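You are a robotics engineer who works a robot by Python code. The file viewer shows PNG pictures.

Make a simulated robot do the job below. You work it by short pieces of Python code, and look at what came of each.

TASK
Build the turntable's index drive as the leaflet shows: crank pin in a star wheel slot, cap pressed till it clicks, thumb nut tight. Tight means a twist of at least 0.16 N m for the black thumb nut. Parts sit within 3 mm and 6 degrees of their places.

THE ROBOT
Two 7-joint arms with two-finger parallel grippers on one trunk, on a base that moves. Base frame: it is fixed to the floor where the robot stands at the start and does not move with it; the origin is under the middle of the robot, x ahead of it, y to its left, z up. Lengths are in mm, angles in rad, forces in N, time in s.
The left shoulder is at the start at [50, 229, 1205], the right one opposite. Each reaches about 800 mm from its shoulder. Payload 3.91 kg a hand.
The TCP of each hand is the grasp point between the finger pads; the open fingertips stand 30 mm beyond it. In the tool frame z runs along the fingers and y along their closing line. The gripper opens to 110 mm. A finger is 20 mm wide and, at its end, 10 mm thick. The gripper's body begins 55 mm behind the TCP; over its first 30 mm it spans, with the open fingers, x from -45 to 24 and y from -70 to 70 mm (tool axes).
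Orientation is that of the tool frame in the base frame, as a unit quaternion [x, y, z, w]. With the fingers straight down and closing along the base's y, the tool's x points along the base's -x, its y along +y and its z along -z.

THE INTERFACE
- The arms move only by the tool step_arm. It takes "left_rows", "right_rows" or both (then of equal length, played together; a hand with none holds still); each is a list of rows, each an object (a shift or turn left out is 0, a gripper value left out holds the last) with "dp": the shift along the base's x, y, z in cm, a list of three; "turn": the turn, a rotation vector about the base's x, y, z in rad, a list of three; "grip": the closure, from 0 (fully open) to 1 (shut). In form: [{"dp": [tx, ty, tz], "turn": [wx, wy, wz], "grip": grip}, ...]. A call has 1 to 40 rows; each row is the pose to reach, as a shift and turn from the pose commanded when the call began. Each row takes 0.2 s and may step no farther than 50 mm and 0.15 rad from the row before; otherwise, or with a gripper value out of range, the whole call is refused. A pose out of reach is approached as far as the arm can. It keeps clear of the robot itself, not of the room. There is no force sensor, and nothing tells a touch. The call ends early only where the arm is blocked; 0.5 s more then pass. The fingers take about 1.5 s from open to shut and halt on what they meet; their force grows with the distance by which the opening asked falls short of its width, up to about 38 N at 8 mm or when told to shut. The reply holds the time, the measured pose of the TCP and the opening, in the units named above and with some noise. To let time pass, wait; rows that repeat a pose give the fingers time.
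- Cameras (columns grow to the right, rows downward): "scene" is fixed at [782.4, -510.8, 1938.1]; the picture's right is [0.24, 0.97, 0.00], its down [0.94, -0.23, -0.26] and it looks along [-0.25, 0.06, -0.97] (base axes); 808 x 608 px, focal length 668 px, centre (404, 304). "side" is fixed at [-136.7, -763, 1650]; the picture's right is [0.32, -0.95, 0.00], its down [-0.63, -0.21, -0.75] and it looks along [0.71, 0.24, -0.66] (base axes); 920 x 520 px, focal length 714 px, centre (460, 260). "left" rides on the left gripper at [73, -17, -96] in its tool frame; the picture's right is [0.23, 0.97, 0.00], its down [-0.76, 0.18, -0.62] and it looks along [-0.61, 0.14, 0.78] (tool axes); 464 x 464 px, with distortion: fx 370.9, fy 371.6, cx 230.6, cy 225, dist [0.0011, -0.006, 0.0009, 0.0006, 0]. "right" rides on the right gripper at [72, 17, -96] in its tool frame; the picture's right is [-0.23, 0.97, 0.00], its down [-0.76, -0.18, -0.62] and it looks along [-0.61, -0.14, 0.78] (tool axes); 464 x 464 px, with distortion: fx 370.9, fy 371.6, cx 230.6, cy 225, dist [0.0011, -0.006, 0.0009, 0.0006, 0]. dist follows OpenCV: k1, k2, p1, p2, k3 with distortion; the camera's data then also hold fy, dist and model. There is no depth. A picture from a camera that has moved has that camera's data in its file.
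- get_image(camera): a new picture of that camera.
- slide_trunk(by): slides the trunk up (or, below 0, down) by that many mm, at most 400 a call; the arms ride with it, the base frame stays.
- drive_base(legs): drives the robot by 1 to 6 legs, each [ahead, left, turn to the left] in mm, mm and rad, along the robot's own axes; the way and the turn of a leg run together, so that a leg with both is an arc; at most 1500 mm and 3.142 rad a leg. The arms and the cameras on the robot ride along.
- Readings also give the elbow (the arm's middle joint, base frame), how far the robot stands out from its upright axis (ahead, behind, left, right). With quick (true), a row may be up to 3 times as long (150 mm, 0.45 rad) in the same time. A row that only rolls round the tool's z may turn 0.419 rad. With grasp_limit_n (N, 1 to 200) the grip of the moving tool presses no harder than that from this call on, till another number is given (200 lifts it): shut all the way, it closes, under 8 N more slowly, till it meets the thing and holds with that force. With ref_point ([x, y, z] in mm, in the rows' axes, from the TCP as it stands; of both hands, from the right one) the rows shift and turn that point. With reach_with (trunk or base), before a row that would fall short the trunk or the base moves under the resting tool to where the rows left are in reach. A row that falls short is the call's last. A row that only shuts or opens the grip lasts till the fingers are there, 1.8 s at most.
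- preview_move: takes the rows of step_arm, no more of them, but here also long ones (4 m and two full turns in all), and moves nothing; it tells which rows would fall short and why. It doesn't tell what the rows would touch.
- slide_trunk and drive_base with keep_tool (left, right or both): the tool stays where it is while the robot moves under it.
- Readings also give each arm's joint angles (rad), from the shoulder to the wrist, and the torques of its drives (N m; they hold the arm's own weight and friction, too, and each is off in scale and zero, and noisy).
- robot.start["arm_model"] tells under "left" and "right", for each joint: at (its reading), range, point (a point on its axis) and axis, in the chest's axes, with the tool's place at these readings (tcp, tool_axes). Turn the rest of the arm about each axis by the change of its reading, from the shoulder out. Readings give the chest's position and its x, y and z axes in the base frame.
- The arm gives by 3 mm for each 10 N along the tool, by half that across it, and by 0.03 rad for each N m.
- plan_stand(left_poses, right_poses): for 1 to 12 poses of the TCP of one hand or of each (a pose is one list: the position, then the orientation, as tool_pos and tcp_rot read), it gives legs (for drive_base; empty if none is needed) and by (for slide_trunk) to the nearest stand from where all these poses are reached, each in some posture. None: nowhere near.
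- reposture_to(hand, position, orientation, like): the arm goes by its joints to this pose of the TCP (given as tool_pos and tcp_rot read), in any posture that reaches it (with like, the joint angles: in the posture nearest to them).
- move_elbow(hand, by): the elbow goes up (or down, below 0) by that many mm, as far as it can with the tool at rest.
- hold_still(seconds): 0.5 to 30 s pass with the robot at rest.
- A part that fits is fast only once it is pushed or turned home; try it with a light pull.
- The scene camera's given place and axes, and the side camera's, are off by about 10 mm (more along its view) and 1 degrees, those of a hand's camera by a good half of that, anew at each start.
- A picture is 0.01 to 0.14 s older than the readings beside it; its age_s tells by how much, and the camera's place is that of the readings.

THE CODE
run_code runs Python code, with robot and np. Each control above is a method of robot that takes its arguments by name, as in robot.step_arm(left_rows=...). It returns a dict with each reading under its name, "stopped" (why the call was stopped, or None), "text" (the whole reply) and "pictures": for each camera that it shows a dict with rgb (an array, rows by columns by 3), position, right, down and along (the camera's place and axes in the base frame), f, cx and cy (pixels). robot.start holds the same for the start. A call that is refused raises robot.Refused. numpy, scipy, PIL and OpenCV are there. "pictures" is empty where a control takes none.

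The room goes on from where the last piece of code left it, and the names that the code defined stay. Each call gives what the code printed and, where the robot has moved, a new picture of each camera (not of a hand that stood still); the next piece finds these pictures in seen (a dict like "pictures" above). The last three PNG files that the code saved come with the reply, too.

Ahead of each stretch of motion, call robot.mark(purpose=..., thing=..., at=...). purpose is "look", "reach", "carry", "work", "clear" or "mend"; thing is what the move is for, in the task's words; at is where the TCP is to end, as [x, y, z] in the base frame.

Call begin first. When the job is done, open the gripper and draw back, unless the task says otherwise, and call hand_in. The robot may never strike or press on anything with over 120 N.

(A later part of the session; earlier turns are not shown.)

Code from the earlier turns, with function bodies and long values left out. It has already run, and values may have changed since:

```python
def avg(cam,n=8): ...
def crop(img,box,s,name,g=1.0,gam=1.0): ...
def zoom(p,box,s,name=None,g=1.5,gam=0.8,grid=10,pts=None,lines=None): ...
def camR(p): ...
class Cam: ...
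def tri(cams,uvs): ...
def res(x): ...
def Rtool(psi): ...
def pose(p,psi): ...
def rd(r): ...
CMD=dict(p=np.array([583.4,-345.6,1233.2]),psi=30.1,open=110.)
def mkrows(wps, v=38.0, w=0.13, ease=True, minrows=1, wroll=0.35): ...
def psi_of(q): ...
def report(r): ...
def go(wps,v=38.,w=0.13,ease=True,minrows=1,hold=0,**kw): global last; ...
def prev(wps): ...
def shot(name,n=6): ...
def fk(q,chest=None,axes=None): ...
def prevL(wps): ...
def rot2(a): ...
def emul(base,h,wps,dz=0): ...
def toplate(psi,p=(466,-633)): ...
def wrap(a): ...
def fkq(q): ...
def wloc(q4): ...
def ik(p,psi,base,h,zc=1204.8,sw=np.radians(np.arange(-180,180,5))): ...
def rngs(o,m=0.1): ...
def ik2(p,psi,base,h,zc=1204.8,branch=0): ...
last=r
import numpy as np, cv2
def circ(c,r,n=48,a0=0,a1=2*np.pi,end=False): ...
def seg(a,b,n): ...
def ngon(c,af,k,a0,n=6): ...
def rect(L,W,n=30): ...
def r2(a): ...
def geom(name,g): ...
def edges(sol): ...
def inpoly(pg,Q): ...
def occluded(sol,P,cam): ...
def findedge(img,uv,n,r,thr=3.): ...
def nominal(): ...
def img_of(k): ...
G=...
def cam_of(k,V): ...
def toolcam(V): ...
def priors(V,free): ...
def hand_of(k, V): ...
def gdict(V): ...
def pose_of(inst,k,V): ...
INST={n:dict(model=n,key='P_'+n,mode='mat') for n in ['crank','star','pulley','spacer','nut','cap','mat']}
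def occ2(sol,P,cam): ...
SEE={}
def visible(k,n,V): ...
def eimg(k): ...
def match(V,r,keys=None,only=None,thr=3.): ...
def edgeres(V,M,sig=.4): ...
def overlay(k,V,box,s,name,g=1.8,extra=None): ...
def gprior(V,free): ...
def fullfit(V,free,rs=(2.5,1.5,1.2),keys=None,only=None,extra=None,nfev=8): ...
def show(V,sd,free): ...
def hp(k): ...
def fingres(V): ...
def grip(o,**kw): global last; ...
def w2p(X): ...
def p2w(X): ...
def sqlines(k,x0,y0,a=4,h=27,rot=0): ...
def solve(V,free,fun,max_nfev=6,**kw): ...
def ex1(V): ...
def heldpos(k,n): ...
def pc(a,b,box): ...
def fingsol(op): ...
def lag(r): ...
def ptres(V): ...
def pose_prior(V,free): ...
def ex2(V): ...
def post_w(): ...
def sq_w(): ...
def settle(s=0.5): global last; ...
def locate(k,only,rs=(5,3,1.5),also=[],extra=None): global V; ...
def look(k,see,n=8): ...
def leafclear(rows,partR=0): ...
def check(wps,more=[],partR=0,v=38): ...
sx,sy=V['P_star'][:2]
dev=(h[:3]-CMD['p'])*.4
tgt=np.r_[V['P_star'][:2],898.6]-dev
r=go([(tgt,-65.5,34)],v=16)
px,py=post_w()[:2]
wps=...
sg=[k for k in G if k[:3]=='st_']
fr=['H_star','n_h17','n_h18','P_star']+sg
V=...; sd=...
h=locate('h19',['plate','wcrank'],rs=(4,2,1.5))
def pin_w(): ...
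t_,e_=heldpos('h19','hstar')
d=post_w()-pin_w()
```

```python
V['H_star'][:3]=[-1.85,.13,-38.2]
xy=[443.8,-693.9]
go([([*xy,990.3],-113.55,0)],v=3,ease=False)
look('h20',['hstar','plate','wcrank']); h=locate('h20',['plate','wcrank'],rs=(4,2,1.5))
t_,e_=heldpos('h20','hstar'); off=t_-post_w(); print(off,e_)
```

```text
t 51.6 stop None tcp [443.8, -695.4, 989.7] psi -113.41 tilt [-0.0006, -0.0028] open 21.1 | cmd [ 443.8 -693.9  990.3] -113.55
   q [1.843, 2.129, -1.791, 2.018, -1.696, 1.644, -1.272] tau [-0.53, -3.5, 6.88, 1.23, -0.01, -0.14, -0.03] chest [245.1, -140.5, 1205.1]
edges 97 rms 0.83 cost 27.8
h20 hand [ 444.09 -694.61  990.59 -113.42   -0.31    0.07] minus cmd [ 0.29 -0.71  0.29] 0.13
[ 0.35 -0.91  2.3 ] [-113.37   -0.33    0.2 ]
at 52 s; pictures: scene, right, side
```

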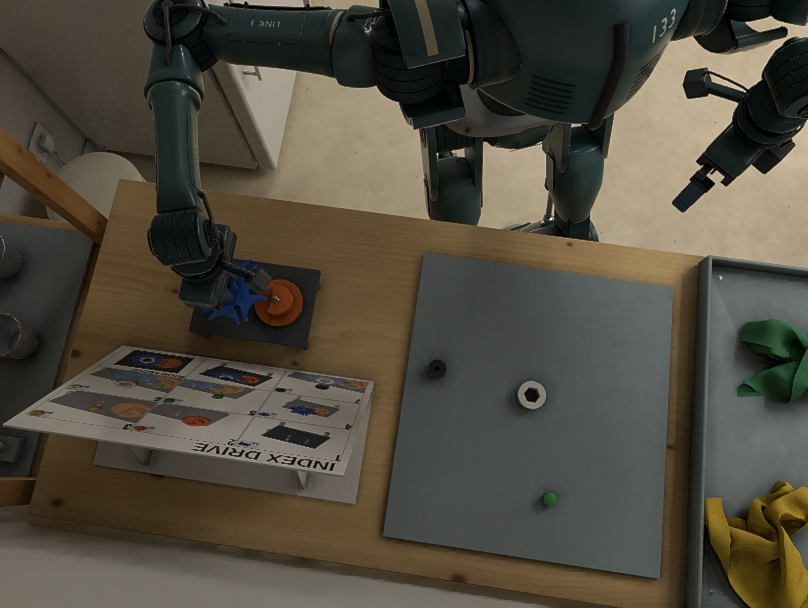

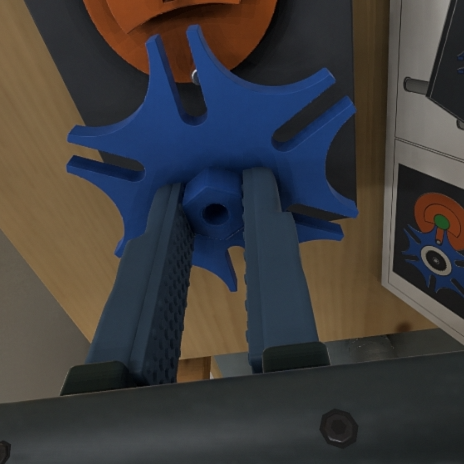

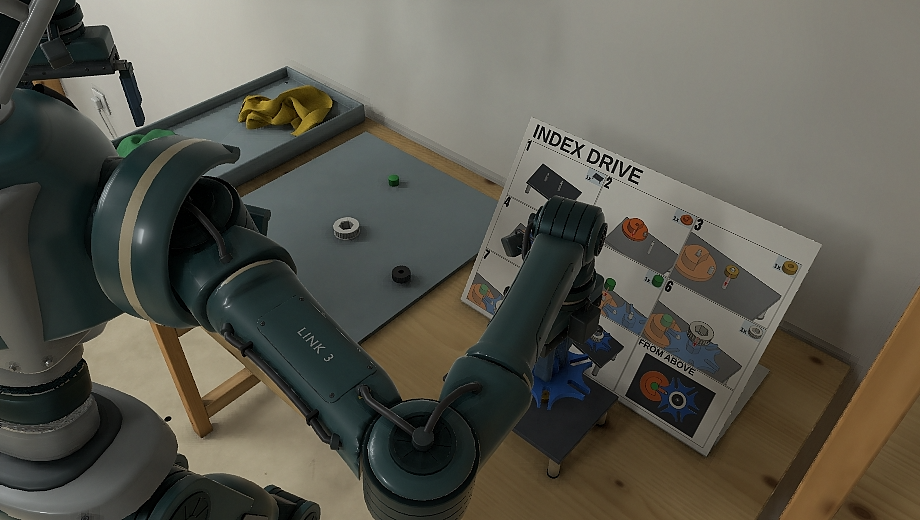

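```python
xy=[443.6,-693.4]
r=go([([*xy,989.3],-113.65,0),([*xy,982],-113.65,0)],v=4,ease=False)
if lag(r)<2.2: r=go([([*xy,959.5],-113.65,0)],v=8,ease=False)
if lag(r)<2.2: r=go([([*xy,948.5],-113.65,0)],v=6,ease=False)
print('lag',lag(r))
look('h21',['hstar','plate','wcrank','posts']); h=locate('h21',['plate','wcrank'])
print(heldpos('h21','hstar')); overlay('h21',V,(0,0,464,400),3,'a.png')
```

```text
t 52.5 stop None tcp [443.6, -692.7, 980.2] psi -113.41 tilt [-0.0006, -0.0028] open 21.1 | cmd [ 443.6 -693.4  982. ] -113.65
   q [1.836, 2.129, -1.817, 2.018, -1.707, 1.613, -1.269] tau [-0.41, -3.35, 7.1, 1.18, -0.02, -0.16, 0.0] chest [245.1, -140.5, 1205.1]
t 53.6 stop None tcp [445.5, -692.7, 959.4] psi -113.41 tilt [-0.0006, -0.0028] open 21.1 | cmd [ 443.6 -693.4  959.5] -113.65
   q [1.857, 2.135, -1.908, 2.004, -1.749, 1.55, -1.274] tau [-0.78, -3.89, 7.25, 1.69, -0.23, 0.19, 0.02] chest [244.2, -140.2, 1206.8]
t 54.2 stop None tcp [443.4, -693.2, 950.9] psi -113.41 tilt [0.005, -0.0039] open 21.1 | cmd [ 443.6 -693.4  948.5] -113.65
   q [1.848, 2.133, -1.929, 2.0, -1.759, 1.518, -1.272] tau [-2.96, -3.03, 3.49, 1.28, 0.11, -0.05, 0.05] chest [244.1, -140.0, 1207.1]
lag 2.3999999999999773
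edges 140 rms 0.84 cost 42.0
h21 hand [ 443.79 -693.49  951.74 -113.36   -0.23    0.36] minus cmd [ 0.19 -0.09  3.24] 0.29
(array([ 444.81, -692.08,  913.53]), array([-113.31,   -0.24,    0.5 ]))
at 54 s; pictures: scene, right, side, a.png
```

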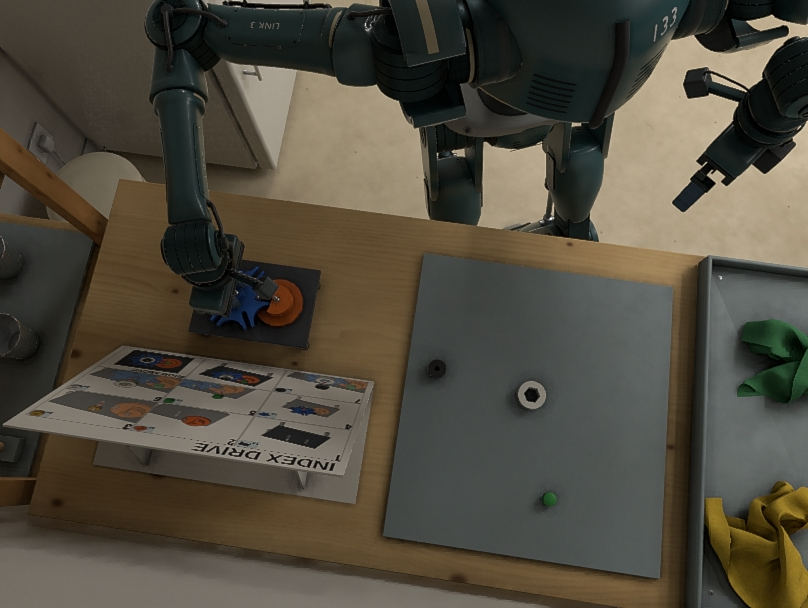

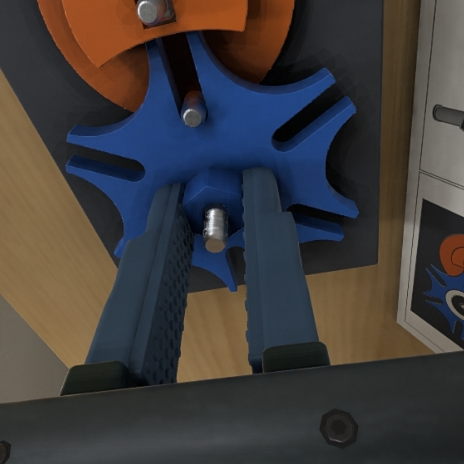

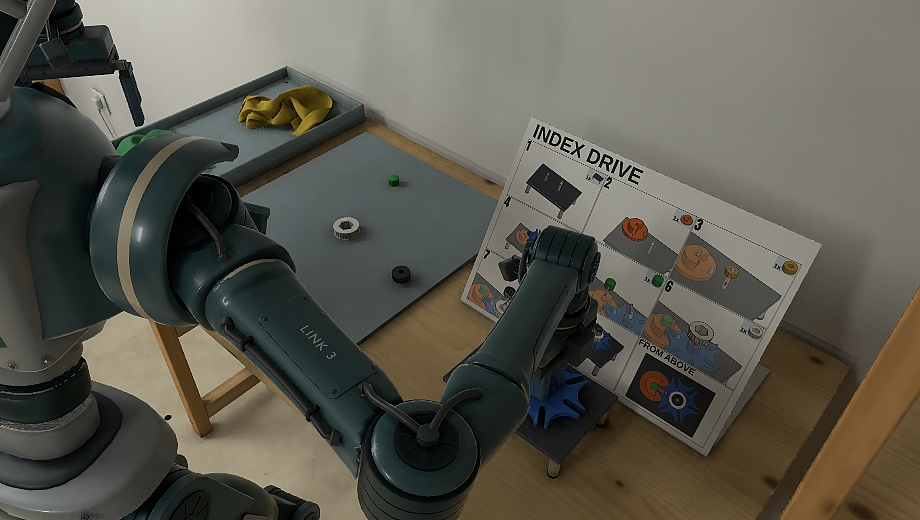

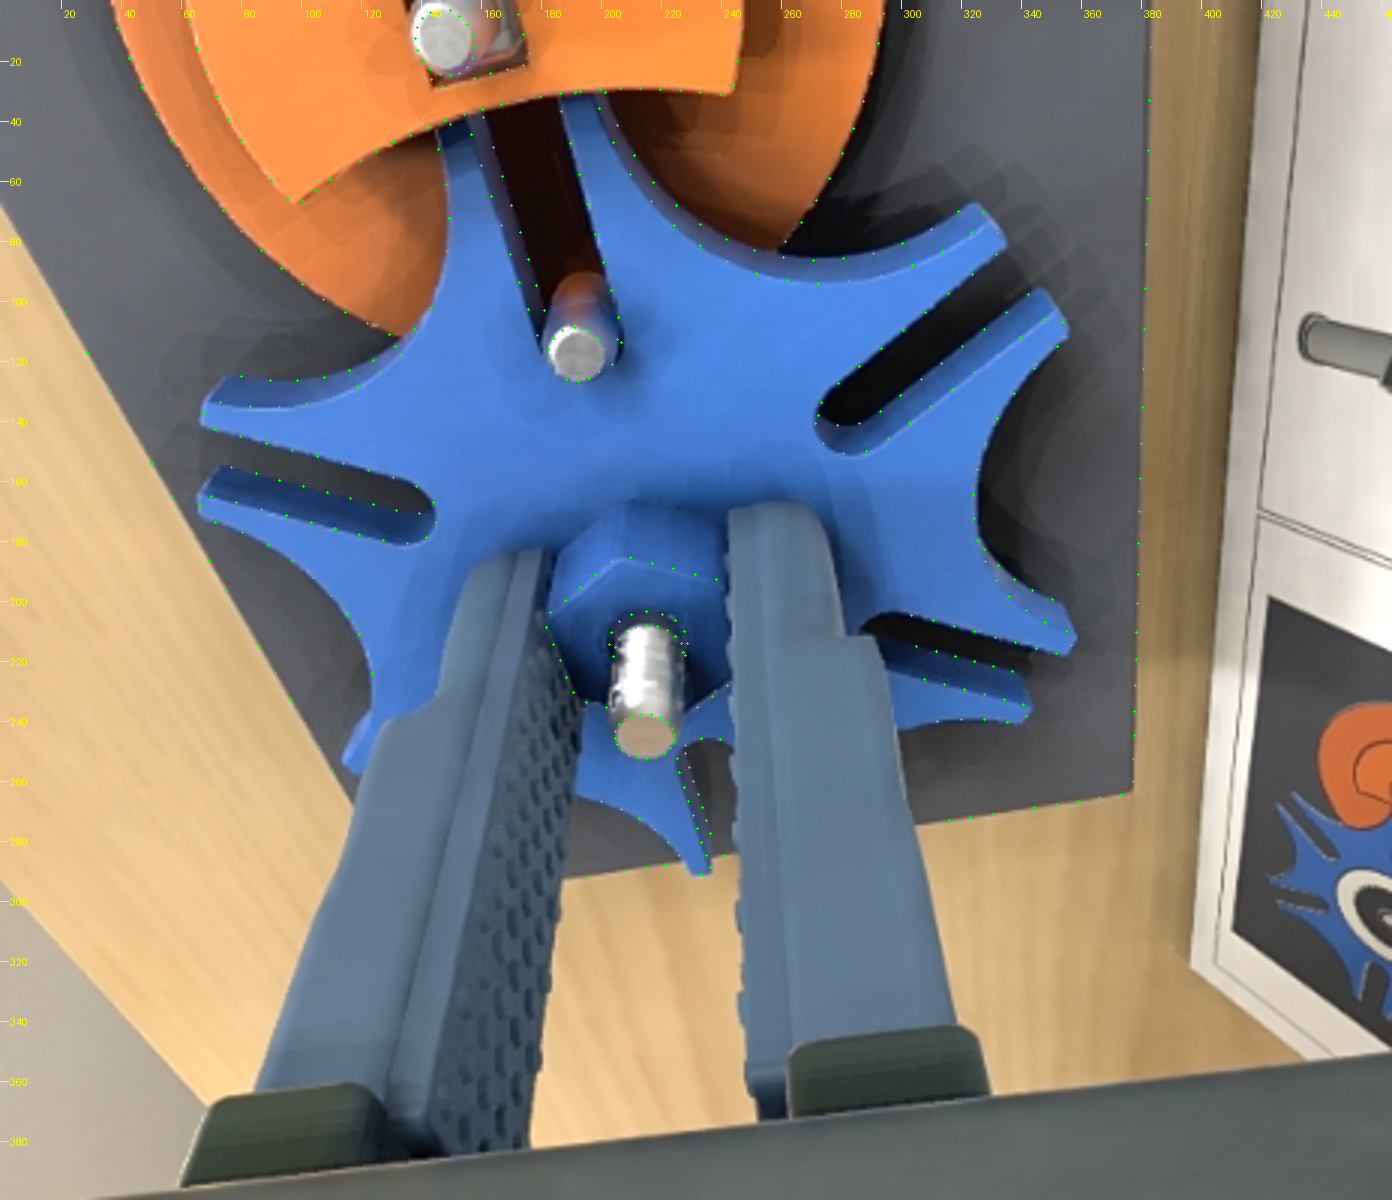

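```python
V['W_star']=np.r_[heldpos('h21','hstar')[0]-[0,0,.5],np.radians(-113.4)]; INST['wstar']=dict(model='star',key='W_star',mode='world')
robot.mark(purpose='clear',thing='star wheel',at=[443.6,-693.4,992])
go([([*xy,952],-113.65,36)],minrows=2,hold=1)
cx,cy=V['P_cap'][:2]
wps=[([*xy,992],-113.65,38),([490,-600,1000],-106,38),([560,-475,998],-94,38),([660,-380,985],-82,38),([790,-325,960],-70,38),([cx,cy,935],-65,38)]
if check(wps,[([cx,cy,893.5],-65,34)]) and last['right_opening']>32:
    robot.mark(purpose='reach',thing='cap',at=[cx,cy,893.5])
    go(wps); look('h22',['cap']); overlay('h22',V,(140,70,320,230),7,'a.png')
```

```text
t 54.9 stop None tcp [442.4, -692.9, 951.2] psi -113.92 tilt [-0.0078, -0.0027] open 35.8 | cmd [ 443.6 -693.4  952. ] -113.65
   q [1.845, 2.129, -1.925, 2.0, -1.756, 1.527, -1.26] tau [-0.67, -4.38, 6.97, 1.52, 0.14, 0.08, 0.06] chest [244.4, -140.7, 1206.8]
20 every row is in reach leaflet (76, 'fing', 7)
t 59.1 stop None tcp [868.9, -306.0, 935.7] psi -65.35 tilt [0.0005, 0.0044] open 37.8 | cmd [ 870.1  -306.41  935.  ] -65.0
   q [1.504, 0.223, -1.798, 0.707, -1.426, 1.363, -1.534] tau [24.65, -0.11, 4.34, -0.4, -0.01, -0.13, 0.07] chest [244.6, -140.8, 1208.4]
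at 59 s; pictures: scene, right, side, a.png
```

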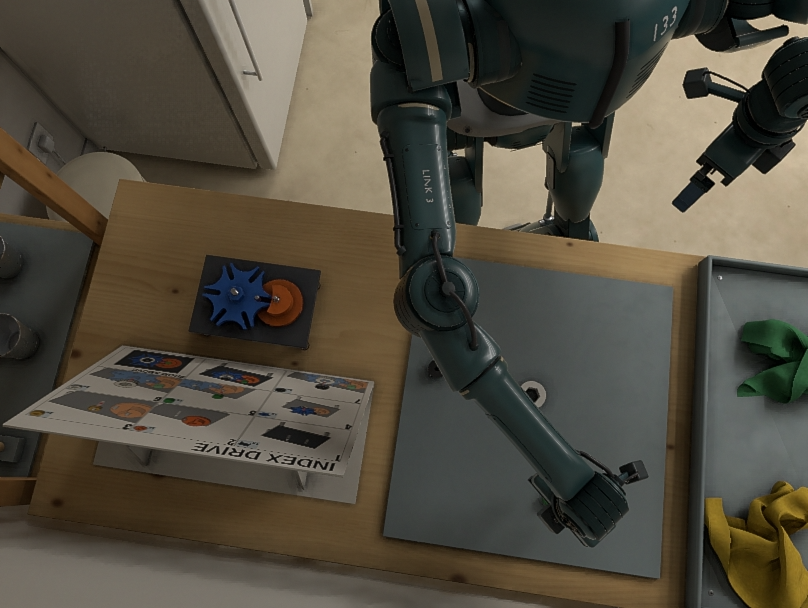

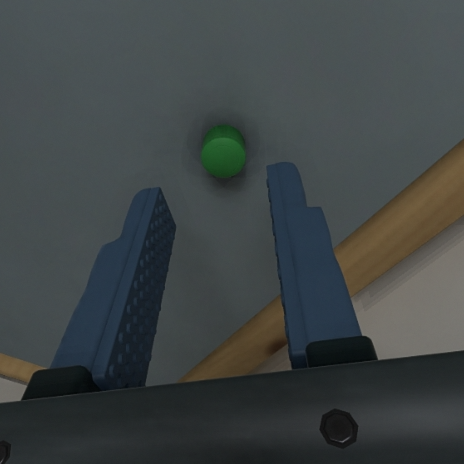

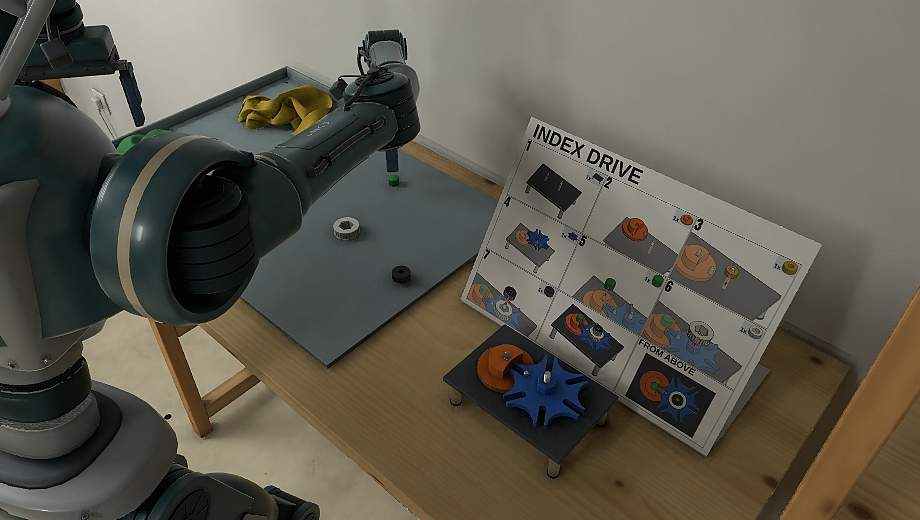

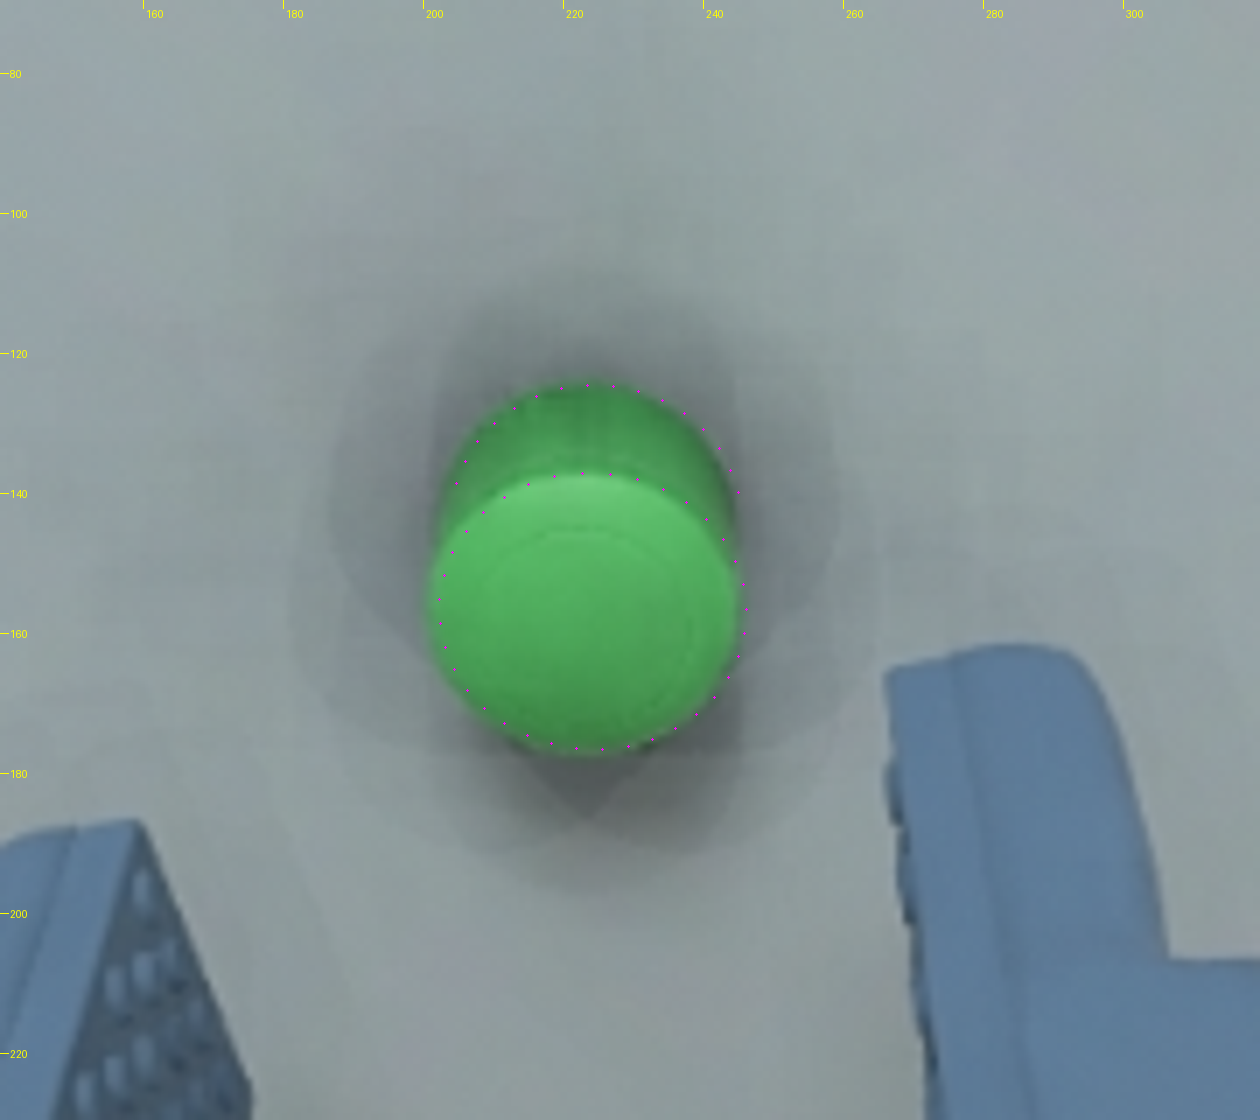

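```python
h=locate('h22',['cap'],rs=(2.5,1.5))
dev=(h[:3]-CMD['p'])*.4
tgt=np.r_[V['P_cap'][:2],893.6]-dev*[1,1,0]
r=go([(tgt,-65,32)],v=14)
if lag(r)<3: grip(0)
look('h23',['cap']); overlay('h23',V,(140,120,300,280),7,'a.png'); print(hp('h23'))
```

```text
edges 52 rms 0.46 cost 11.2
h22 hand [ 869.02 -306.61  934.42  -65.26    0.12    0.2 ] minus cmd [-1.08 -0.21 -0.58] -0.26
t 60.7 stop None tcp [869.3, -306.4, 892.7] psi -65.25 tilt [0.0005, 0.0044] open 32.6 | cmd [ 870.53 -306.33  893.6 ] -65.0
   q [1.426, 0.175, -1.803, 0.606, -1.436, 1.306, -1.583] tau [24.95, 0.02, 4.02, -0.47, 0.02, -0.03, 0.02] chest [244.5, -140.8, 1208.4]
t 61.3 stop None tcp [869.4, -306.4, 893.1] psi -65.25 tilt [0.0005, 0.0044] open 18.7 | cmd [ 870.53 -306.33  893.6 ] -65.0
   q [1.426, 0.176, -1.803, 0.606, -1.436, 1.306, -1.583] tau [24.06, -0.12, 4.09, -0.52, 0.08, 0.0, 0.01] chest [244.5, -140.8, 1208.4]
[ 869.97 -306.78  893.29  -65.2     0.18    0.12]
at 61 s; pictures: scene, right, side, a.png
```

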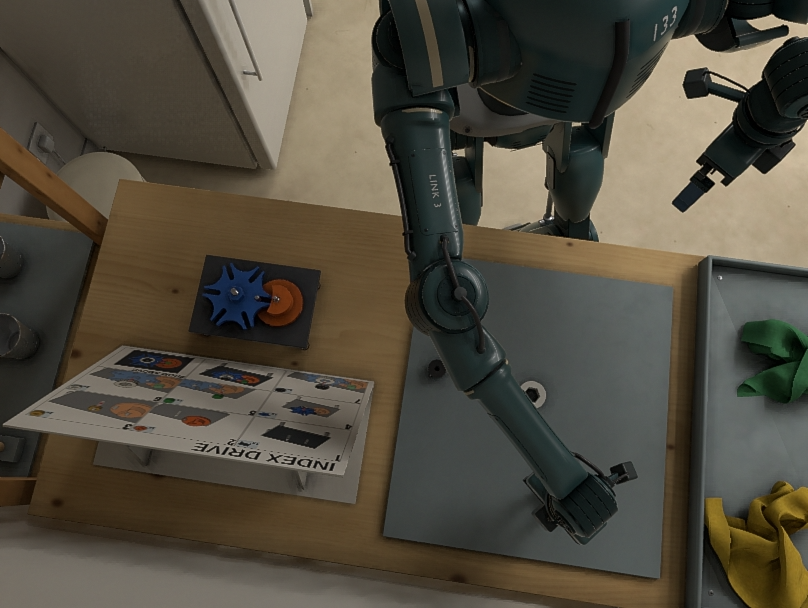

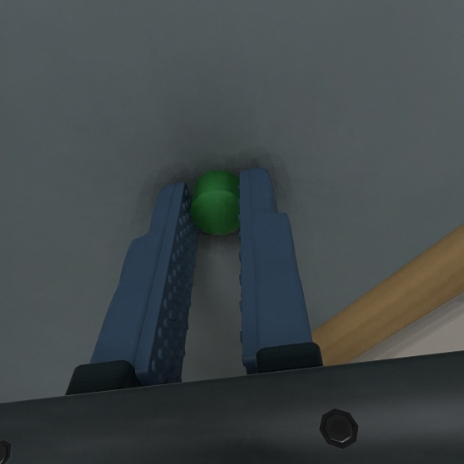

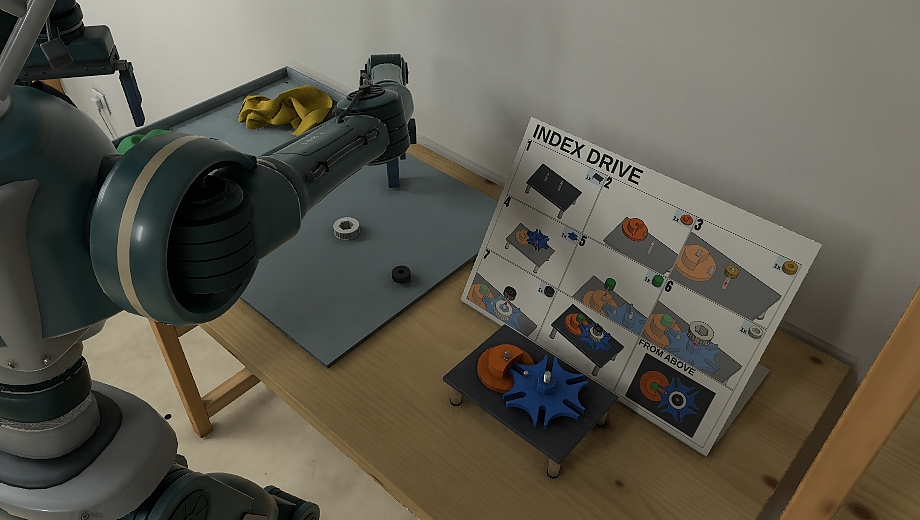

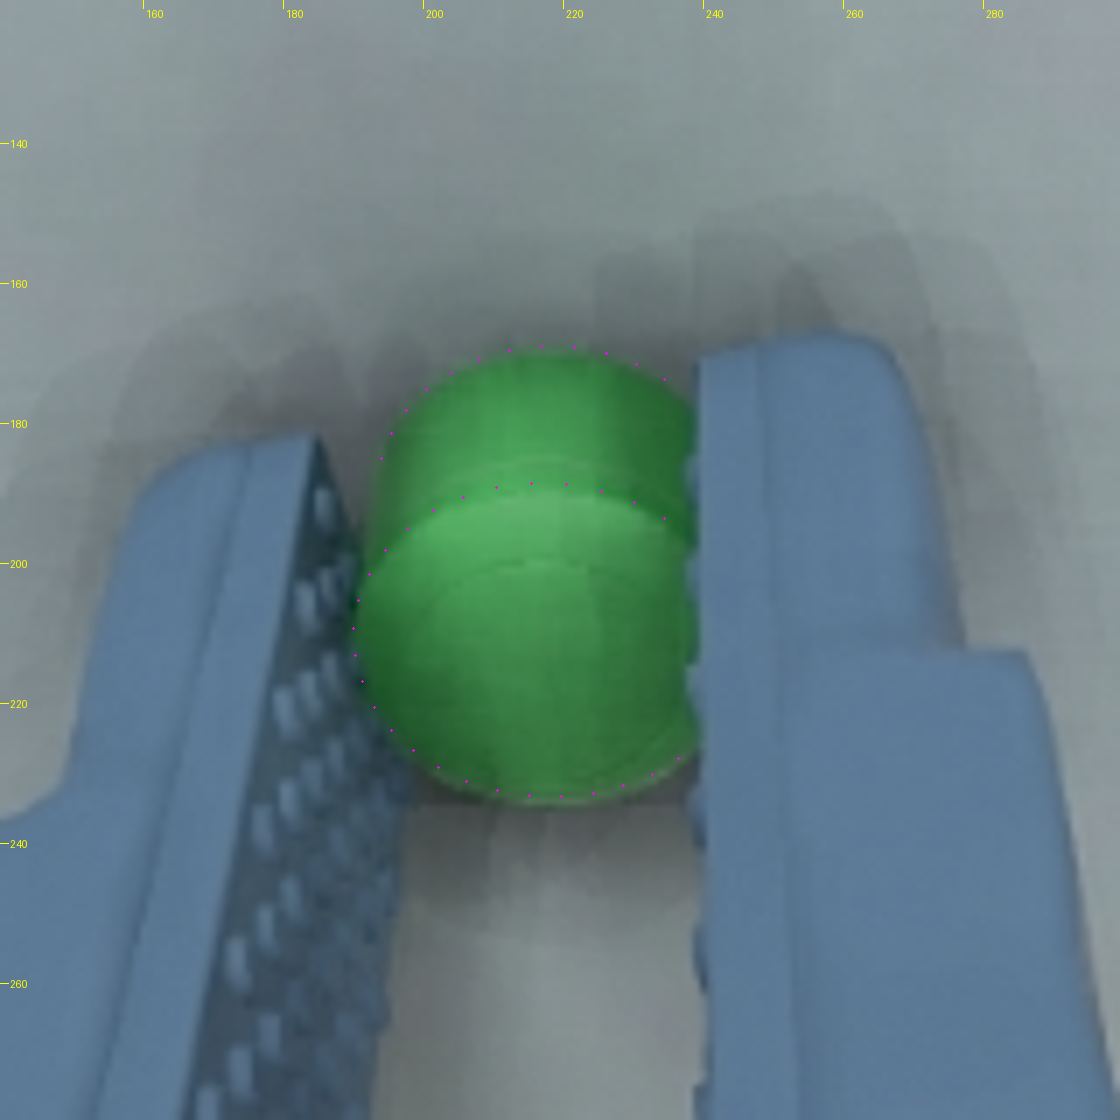

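```python
qx,qy=sq_w()[:2]
wps=[([cx-4,cy,925],-66,0),([790,-322,965],-72,0),([660,-380,988],-84,0),([560,-475,995],-97,0),([495,-585,993],-110,0),([qx+2,qy+6,990],-113.4,0),([qx,qy,979],-113.4,0)]
if check(wps,[([qx,qy,960],-113.4,0)],partR=10):
    robot.mark(purpose='carry',thing='cap',at=[qx,qy,964])
    go(wps); V['H_cap']=np.array([0.3,0,-33.9,0.]); INST['hcap']=dict(model='cap',key='H_cap',mode='tool'); SEE['h23']=['hcap']
    look('h24',['hcap','plate','wcrank','wstar','posts'],10); overlay('h24',V,(0,0,464,400),3,'a.png')
```

```text
18 every row is in reach leaflet (73, 'fing', 17)
t 65.3 stop None tcp [469.8, -632.5, 978.0] psi -113.51 tilt [0.0033, -0.005] open 18.6 | cmd [ 469.98 -633.84  979.  ] -113.4
   q [1.848, 2.053, -1.876, 2.175, -1.712, 1.593, -1.028] tau [0.59, -3.53, 6.32, 1.13, -0.04, -0.14, -0.04] chest [244.3, -139.5, 1205.0]
at 65 s; pictures: scene, right, side, a.png
```

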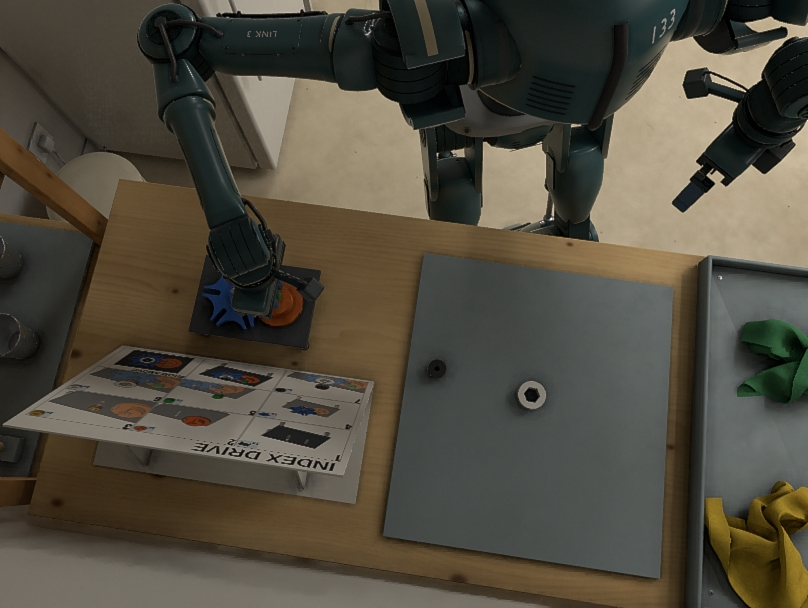

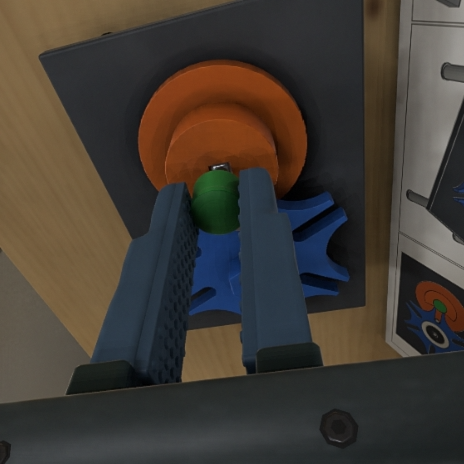

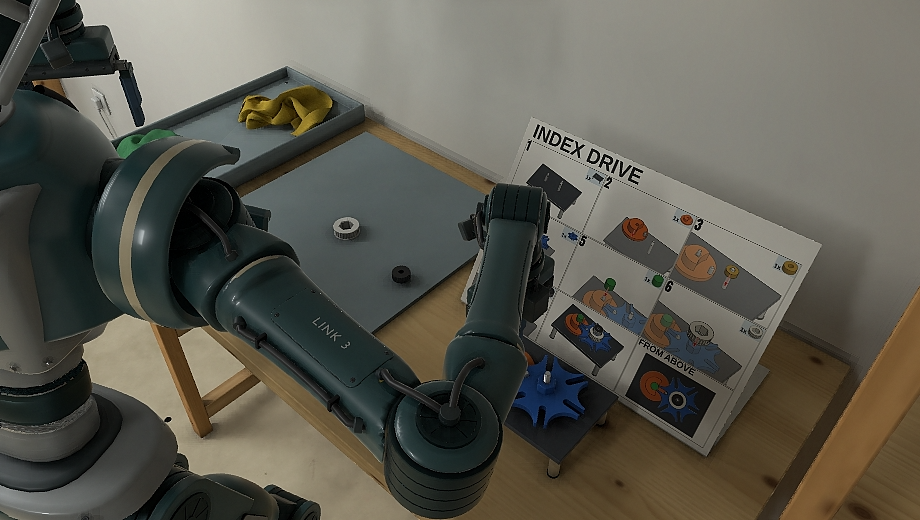

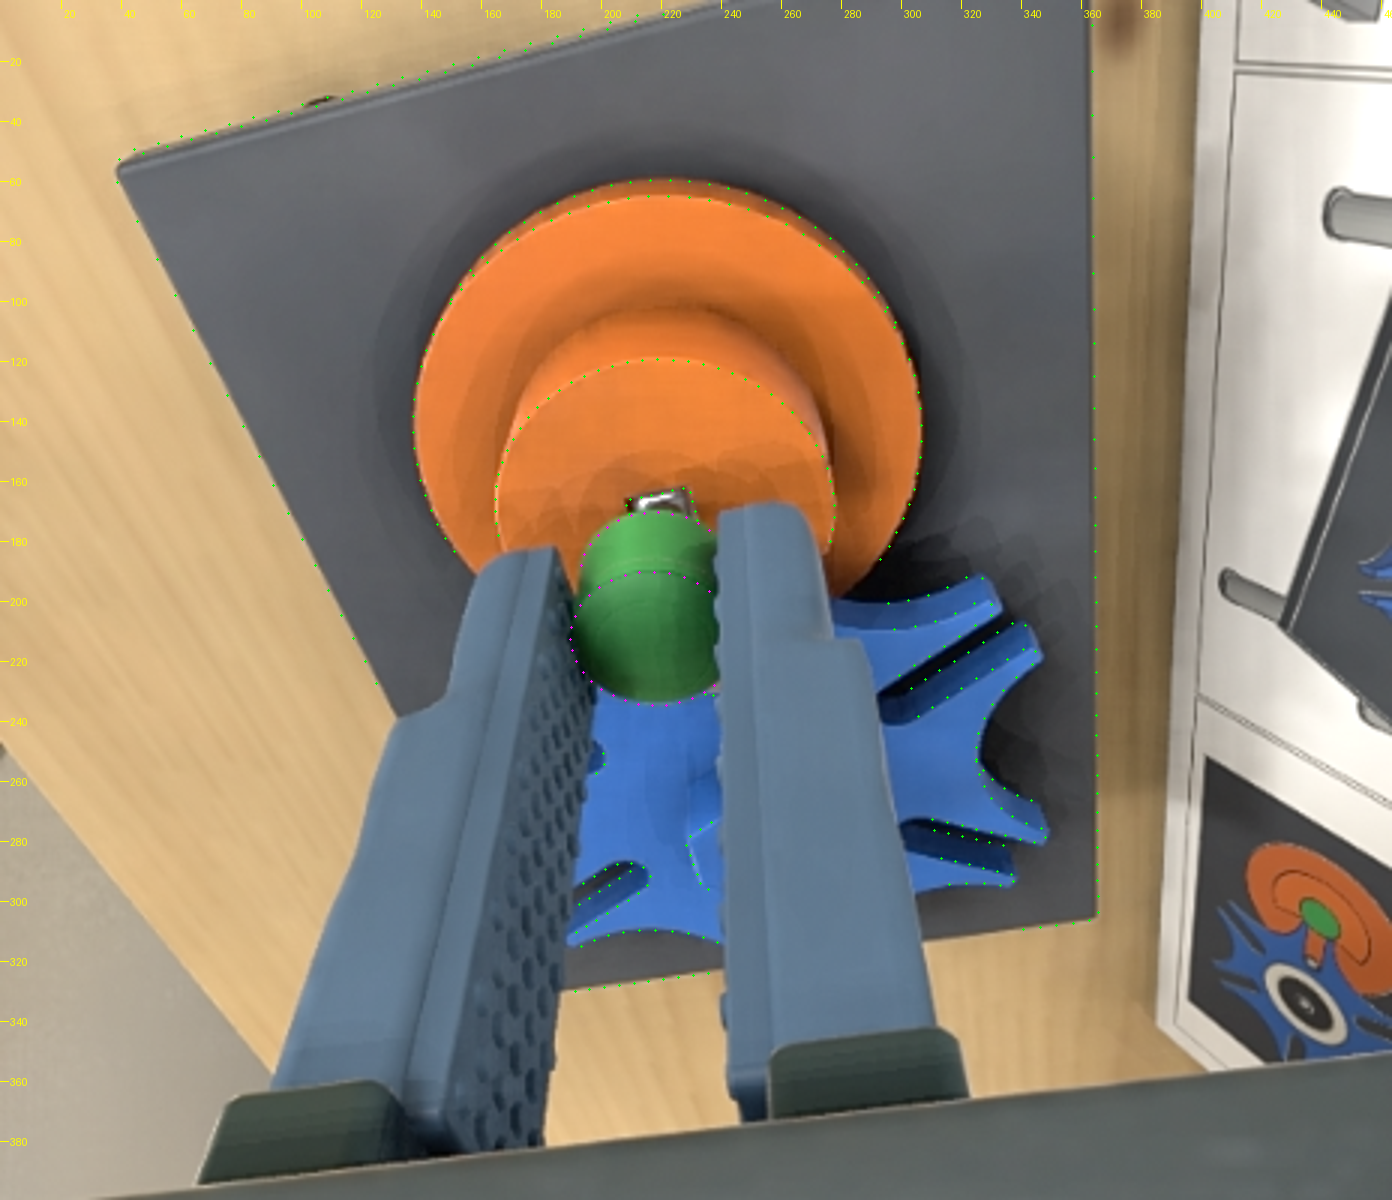

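```python
fr=['H_cap','n_h22','n_h23','P_cap','ca_R','ca_h']
V,sd,M=fullfit(V,fr,rs=(2.5,1.5),keys=['h1','h2','h3','h22','h23','h24','scene','side'],only=['hcap','cap'],extra=lambda V:np.r_[pose_prior(V,fr),V['H_cap'][3]/.01,(pose_of(INST['hcap'],'h23',V)[1][2]-V['matz'][0])/.2]); show(V,sd,fr)
h=locate('h24',['plate','wcrank','wstar'],rs=(3,1.5,1.2))
t_,e_=heldpos('h24','hcap'); off=t_-sq_w(); print(off,e_,'crank centre - shaft',V['W_crank'][:2]-sq_w()[:2]); overlay('h24',V,(170,145,270,245),10,'a.png')
```

```text
edges 364 rms 0.52 cost 42.2
H_cap [  0.25  -0.01 -34.29   0.  ] +- [0.25 0.09 0.39 0.57]
n_h22 [ 0.69 -0.18  0.78  0.01 -0.05  0.01] +- [0.29 0.28 0.51 0.08 0.09 0.09]
n_h23 [-0.22 -0.02 -0.35  0.02 -0.02  0.02] +- [0.58 0.52 0.47 0.09 0.09 0.09]
P_cap [ 870.05 -306.41   -0.  ] +- [0.14 0.12 5.73]
ca_R=9.93 ca_h=13.43 
edges 339 rms 1.19 cost 161.6
h24 hand [ 469.36 -633.51  977.32 -113.28   -0.05    0.08] minus cmd [-0.63  0.32 -1.68] 0.12
[-0.71  0.05  3.3 ] [-113.28   -0.05    0.08] crank centre - shaft [0.13 0.24]
at 65 s; pictures: a.png
```

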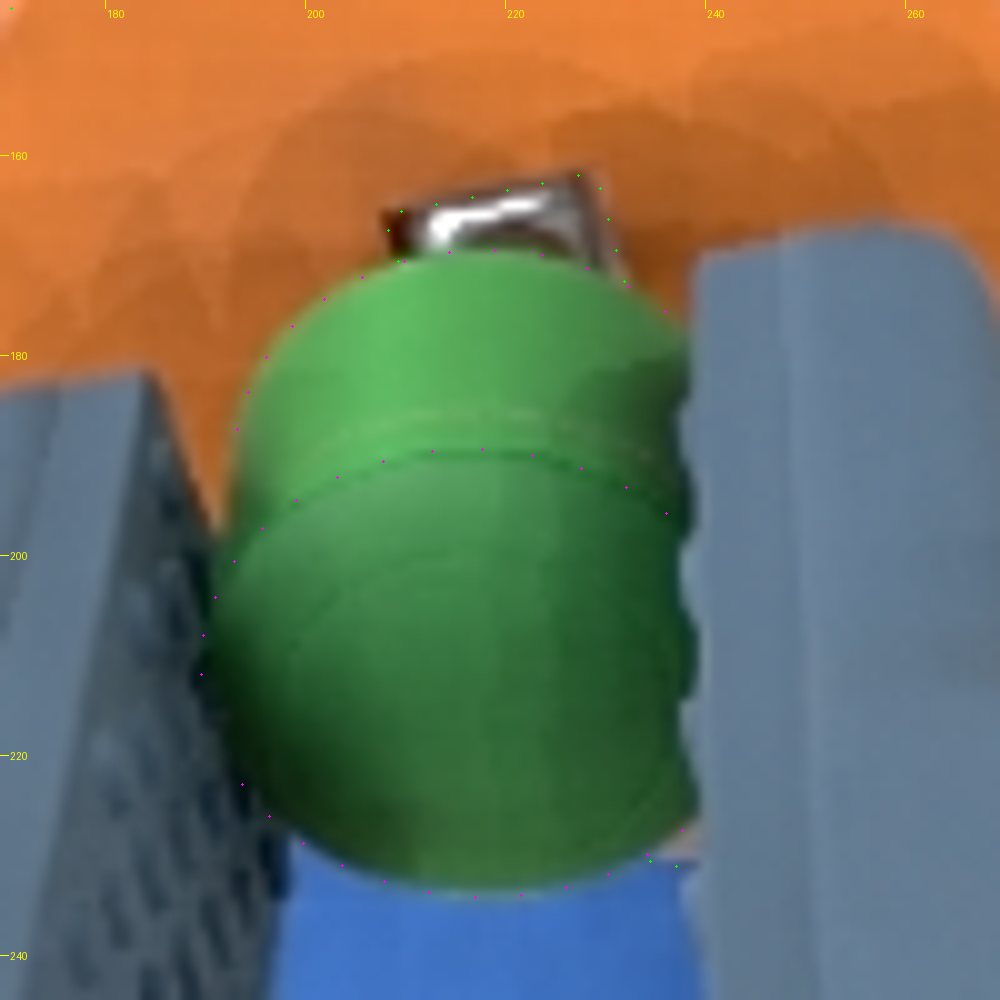

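```python
def force(r,r0=None):
    # rough tool force from joint torques against a free reading
    tcp,T,pts,ax=fk(r['right_joint angles'],r['chest position'],r['chest axes'])
    J=np.array([np.cross(ax[i],tcp-pts[i])/1000 for i in range(7)]); d=np.array(r['right_joint torques'])-np.array(r0['right_joint torques'])
    w=1/np.array([.5,.5,.25,.3,.15,.15,.1]); return -np.linalg.lstsq(J*w[:,None],d*w,rcond=None)[0]
R0=rd(last)
robot.mark(purpose='work',thing='cap',at=[470.5,-633.85,964])
xy=[470.5,-633.85]
def capstate(k):
    look(k,['hcap','plate','wcrank','wstar'],6); locate(k,['plate','wcrank','wstar'],rs=(3,1.5))
    global V
    V['H_capk']=V['H_cap'].copy(); INST['hcapk']=dict(model='cap',key='H_capk',mode='tool'); SEE[k][0]='hcapk'
    V,sd,M=fullfit(V,['H_capk'],rs=(4,2,1.2),keys=[k],only=['hcapk'],extra=lambda V:(V['H_capk']-V['H_cap'])/[.05,.2,5,.01])
    t_,e_=heldpos(k,'hcapk'); print(k,'cap in hand',V['H_capk'][:3],'cap-shaft',t_[:2]-sq_w()[:2],'gap to crank %.2f'%(t_[2]-V['W_crank'][2]-V['cr_H'][0]),'F',force(last,R0))
r=go([([*xy,976],-113.4,0),([*xy,969],-113.4,0)],v=3.5,ease=False); capstate('h25')
```

```text
t 66.1 stop None tcp [470.5, -633.1, 968.8] psi -113.51 tilt [0.0033, -0.005] open 18.6 | cmd [ 470.5  -633.85  969.  ] -113.4
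   q [1.836, 2.047, -1.904, 2.168, -1.728, 1.559, -1.028] tau [0.69, -3.91, 6.52, 1.23, -0.13, 0.0, 0.08] chest [244.2, -139.4, 1205.0]
edges 354 rms 1.54 cost 257.9
h25 hand [ 470.06 -633.62  968.15 -113.33    0.02    0.14] minus cmd [-0.44  0.23 -0.85] 0.07
edges 36 rms 0.75 cost 9.8
h25 cap in hand [  0.26  -0.13 -34.47] cap-shaft [-0.07  0.01] gap to crank 3.79 F [ 0.45  0.17 -1.08]
at 66 s; pictures: scene, right, side
```

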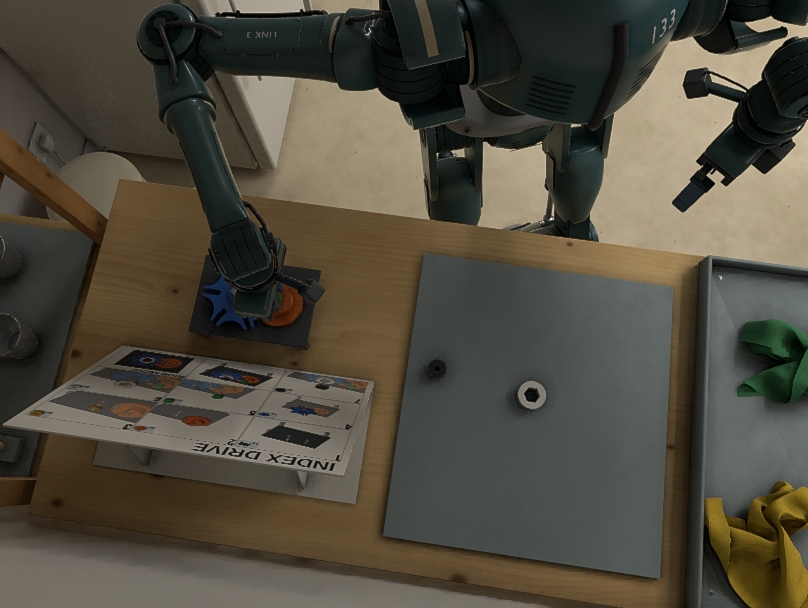

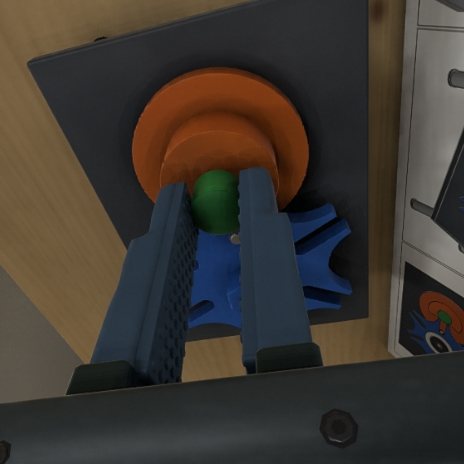

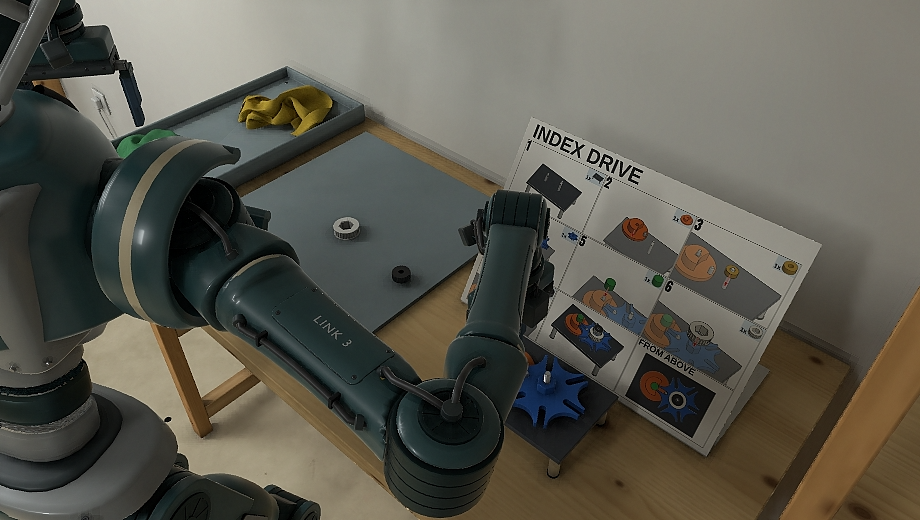

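```python
r=go([([*xy,963],-113.4,0)],v=3,ease=False); capstate('h26')
r=go([([*xy,957],-113.4,0)],v=3,ease=False); capstate('h27')
```

```text
t 66.8 stop None tcp [470.7, -632.9, 965.8] psi -113.51 tilt [0.0044, -0.0067] open 18.6 | cmd [ 470.5  -633.85  963.  ] -113.4
   q [1.831, 2.046, -1.911, 2.168, -1.735, 1.546, -1.026] tau [-1.14, -3.65, 4.22, 1.05, 0.14, -0.23, 0.06] chest [243.9, -138.9, 1204.5]
edges 354 rms 1.49 cost 248.8
h26 hand [ 470.13 -633.31  965.83 -113.34   -0.15    0.26] minus cmd [-0.37  0.54  2.83] 0.06
edges 36 rms 0.83 cost 12.0
h26 cap in hand [  0.27  -0.09 -34.46] cap-shaft [0.06 0.18] gap to crank 1.48 F [-0.45 -0.96  7.62]
t 67.4 stop None tcp [471.0, -632.7, 965.1] psi -113.42 tilt [0.0099, -0.0078] open 18.6 | cmd [ 470.5  -633.85  957.  ] -113.4
   q [1.827, 2.046, -1.915, 2.164, -1.737, 1.536, -1.028] tau [-3.26, -3.17, 1.38, 0.02, -0.04, -0.7, 0.06] chest [243.5, -139.1, 1203.5]
edges 327 rms 1.5 cost 201.0
h27 hand [ 469.97 -633.2   964.69 -113.25   -0.14    0.63] minus cmd [-0.53  0.65  7.69] 0.15
edges 35 rms 0.78 cost 10.5
h27 cap in hand [  0.26  -0.12 -34.42] cap-shaft [0.1  0.22] gap to crank 0.38 F [-2.94  0.15 20.29]
at 67 s; pictures: scene, right, side
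```

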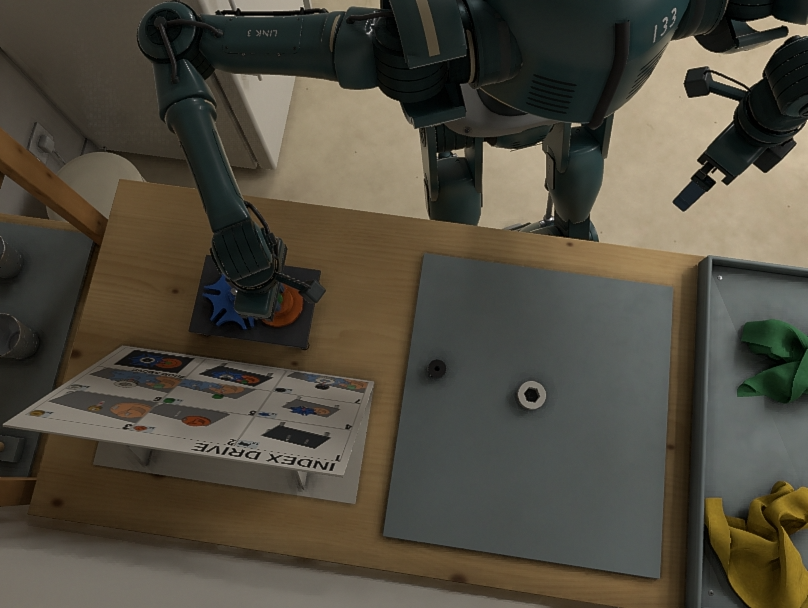

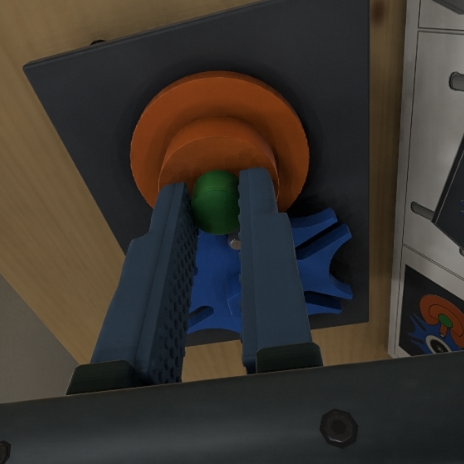

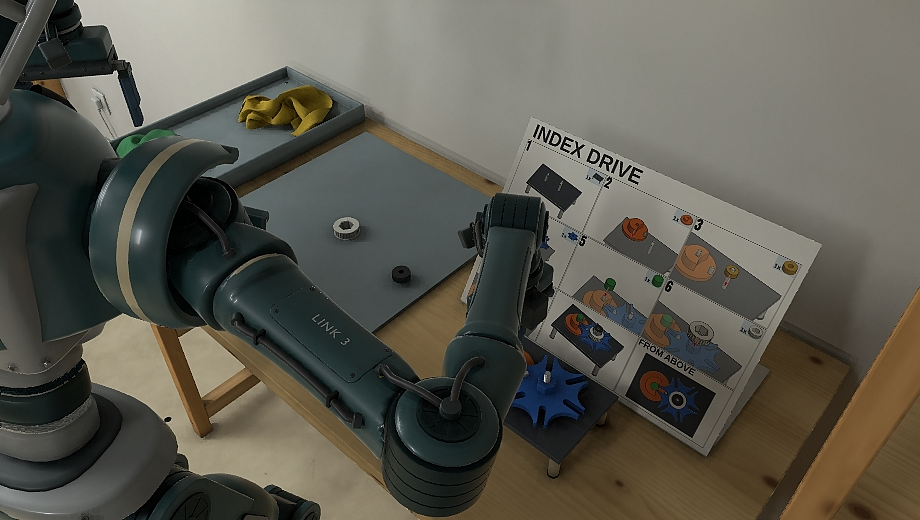

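```python
r=go([([*xy,953],-113.4,0)],v=4,ease=False); capstate('h28')
r=go([([*xy,966.8],-113.4,0)],v=5,ease=False); capstate('h29')
```

```text
t 67.9 stop None tcp [471.7, -633.3, 962.3] psi -113.26 tilt [0.0055, -0.0084] open 18.7 | cmd [ 470.5  -633.85  953.  ] -113.4
   q [1.822, 2.042, -1.92, 2.162, -1.74, 1.529, -1.028] tau [-3.69, -2.89, 0.26, -0.16, -0.15, -1.06, 0.07] chest [243.5, -138.9, 1203.4]
edges 351 rms 1.53 cost 254.0
h28 hand [ 470.3  -632.87  962.76 -113.21   -0.21    0.46] minus cmd [-0.2   0.98  9.76] 0.19
edges 36 rms 0.91 cost 13.4
h28 cap in hand [  0.26   0.03 -32.04] cap-shaft [0.43 0.51] gap to crank 0.83 F [-4.69  0.36 25.6 ]
t 68.9 stop None tcp [470.1, -634.0, 966.2] psi -113.41 tilt [0.0033, -0.005] open 18.8 | cmd [ 470.5  -633.85  966.8 ] -113.4
   q [1.861, 2.053, -1.937, 2.164, -1.744, 1.555, -1.031] tau [0.97, -4.22, 6.77, 0.66, -0.18, 0.18, 0.01] chest [244.8, -139.4, 1207.1]
edges 335 rms 1.34 cost 183.9
h29 hand [ 469.99 -633.79  965.57 -113.31   -0.04    0.09] minus cmd [-0.51  0.06 -1.23] 0.09
edges 38 rms 0.82 cost 12.1
h29 cap in hand [  0.27   0.07 -31.89] cap-shaft [ 0.   -0.26] gap to crank 3.78 F [ 1.01  1.09 -2.02]
at 69 s; pictures: scene, side
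```

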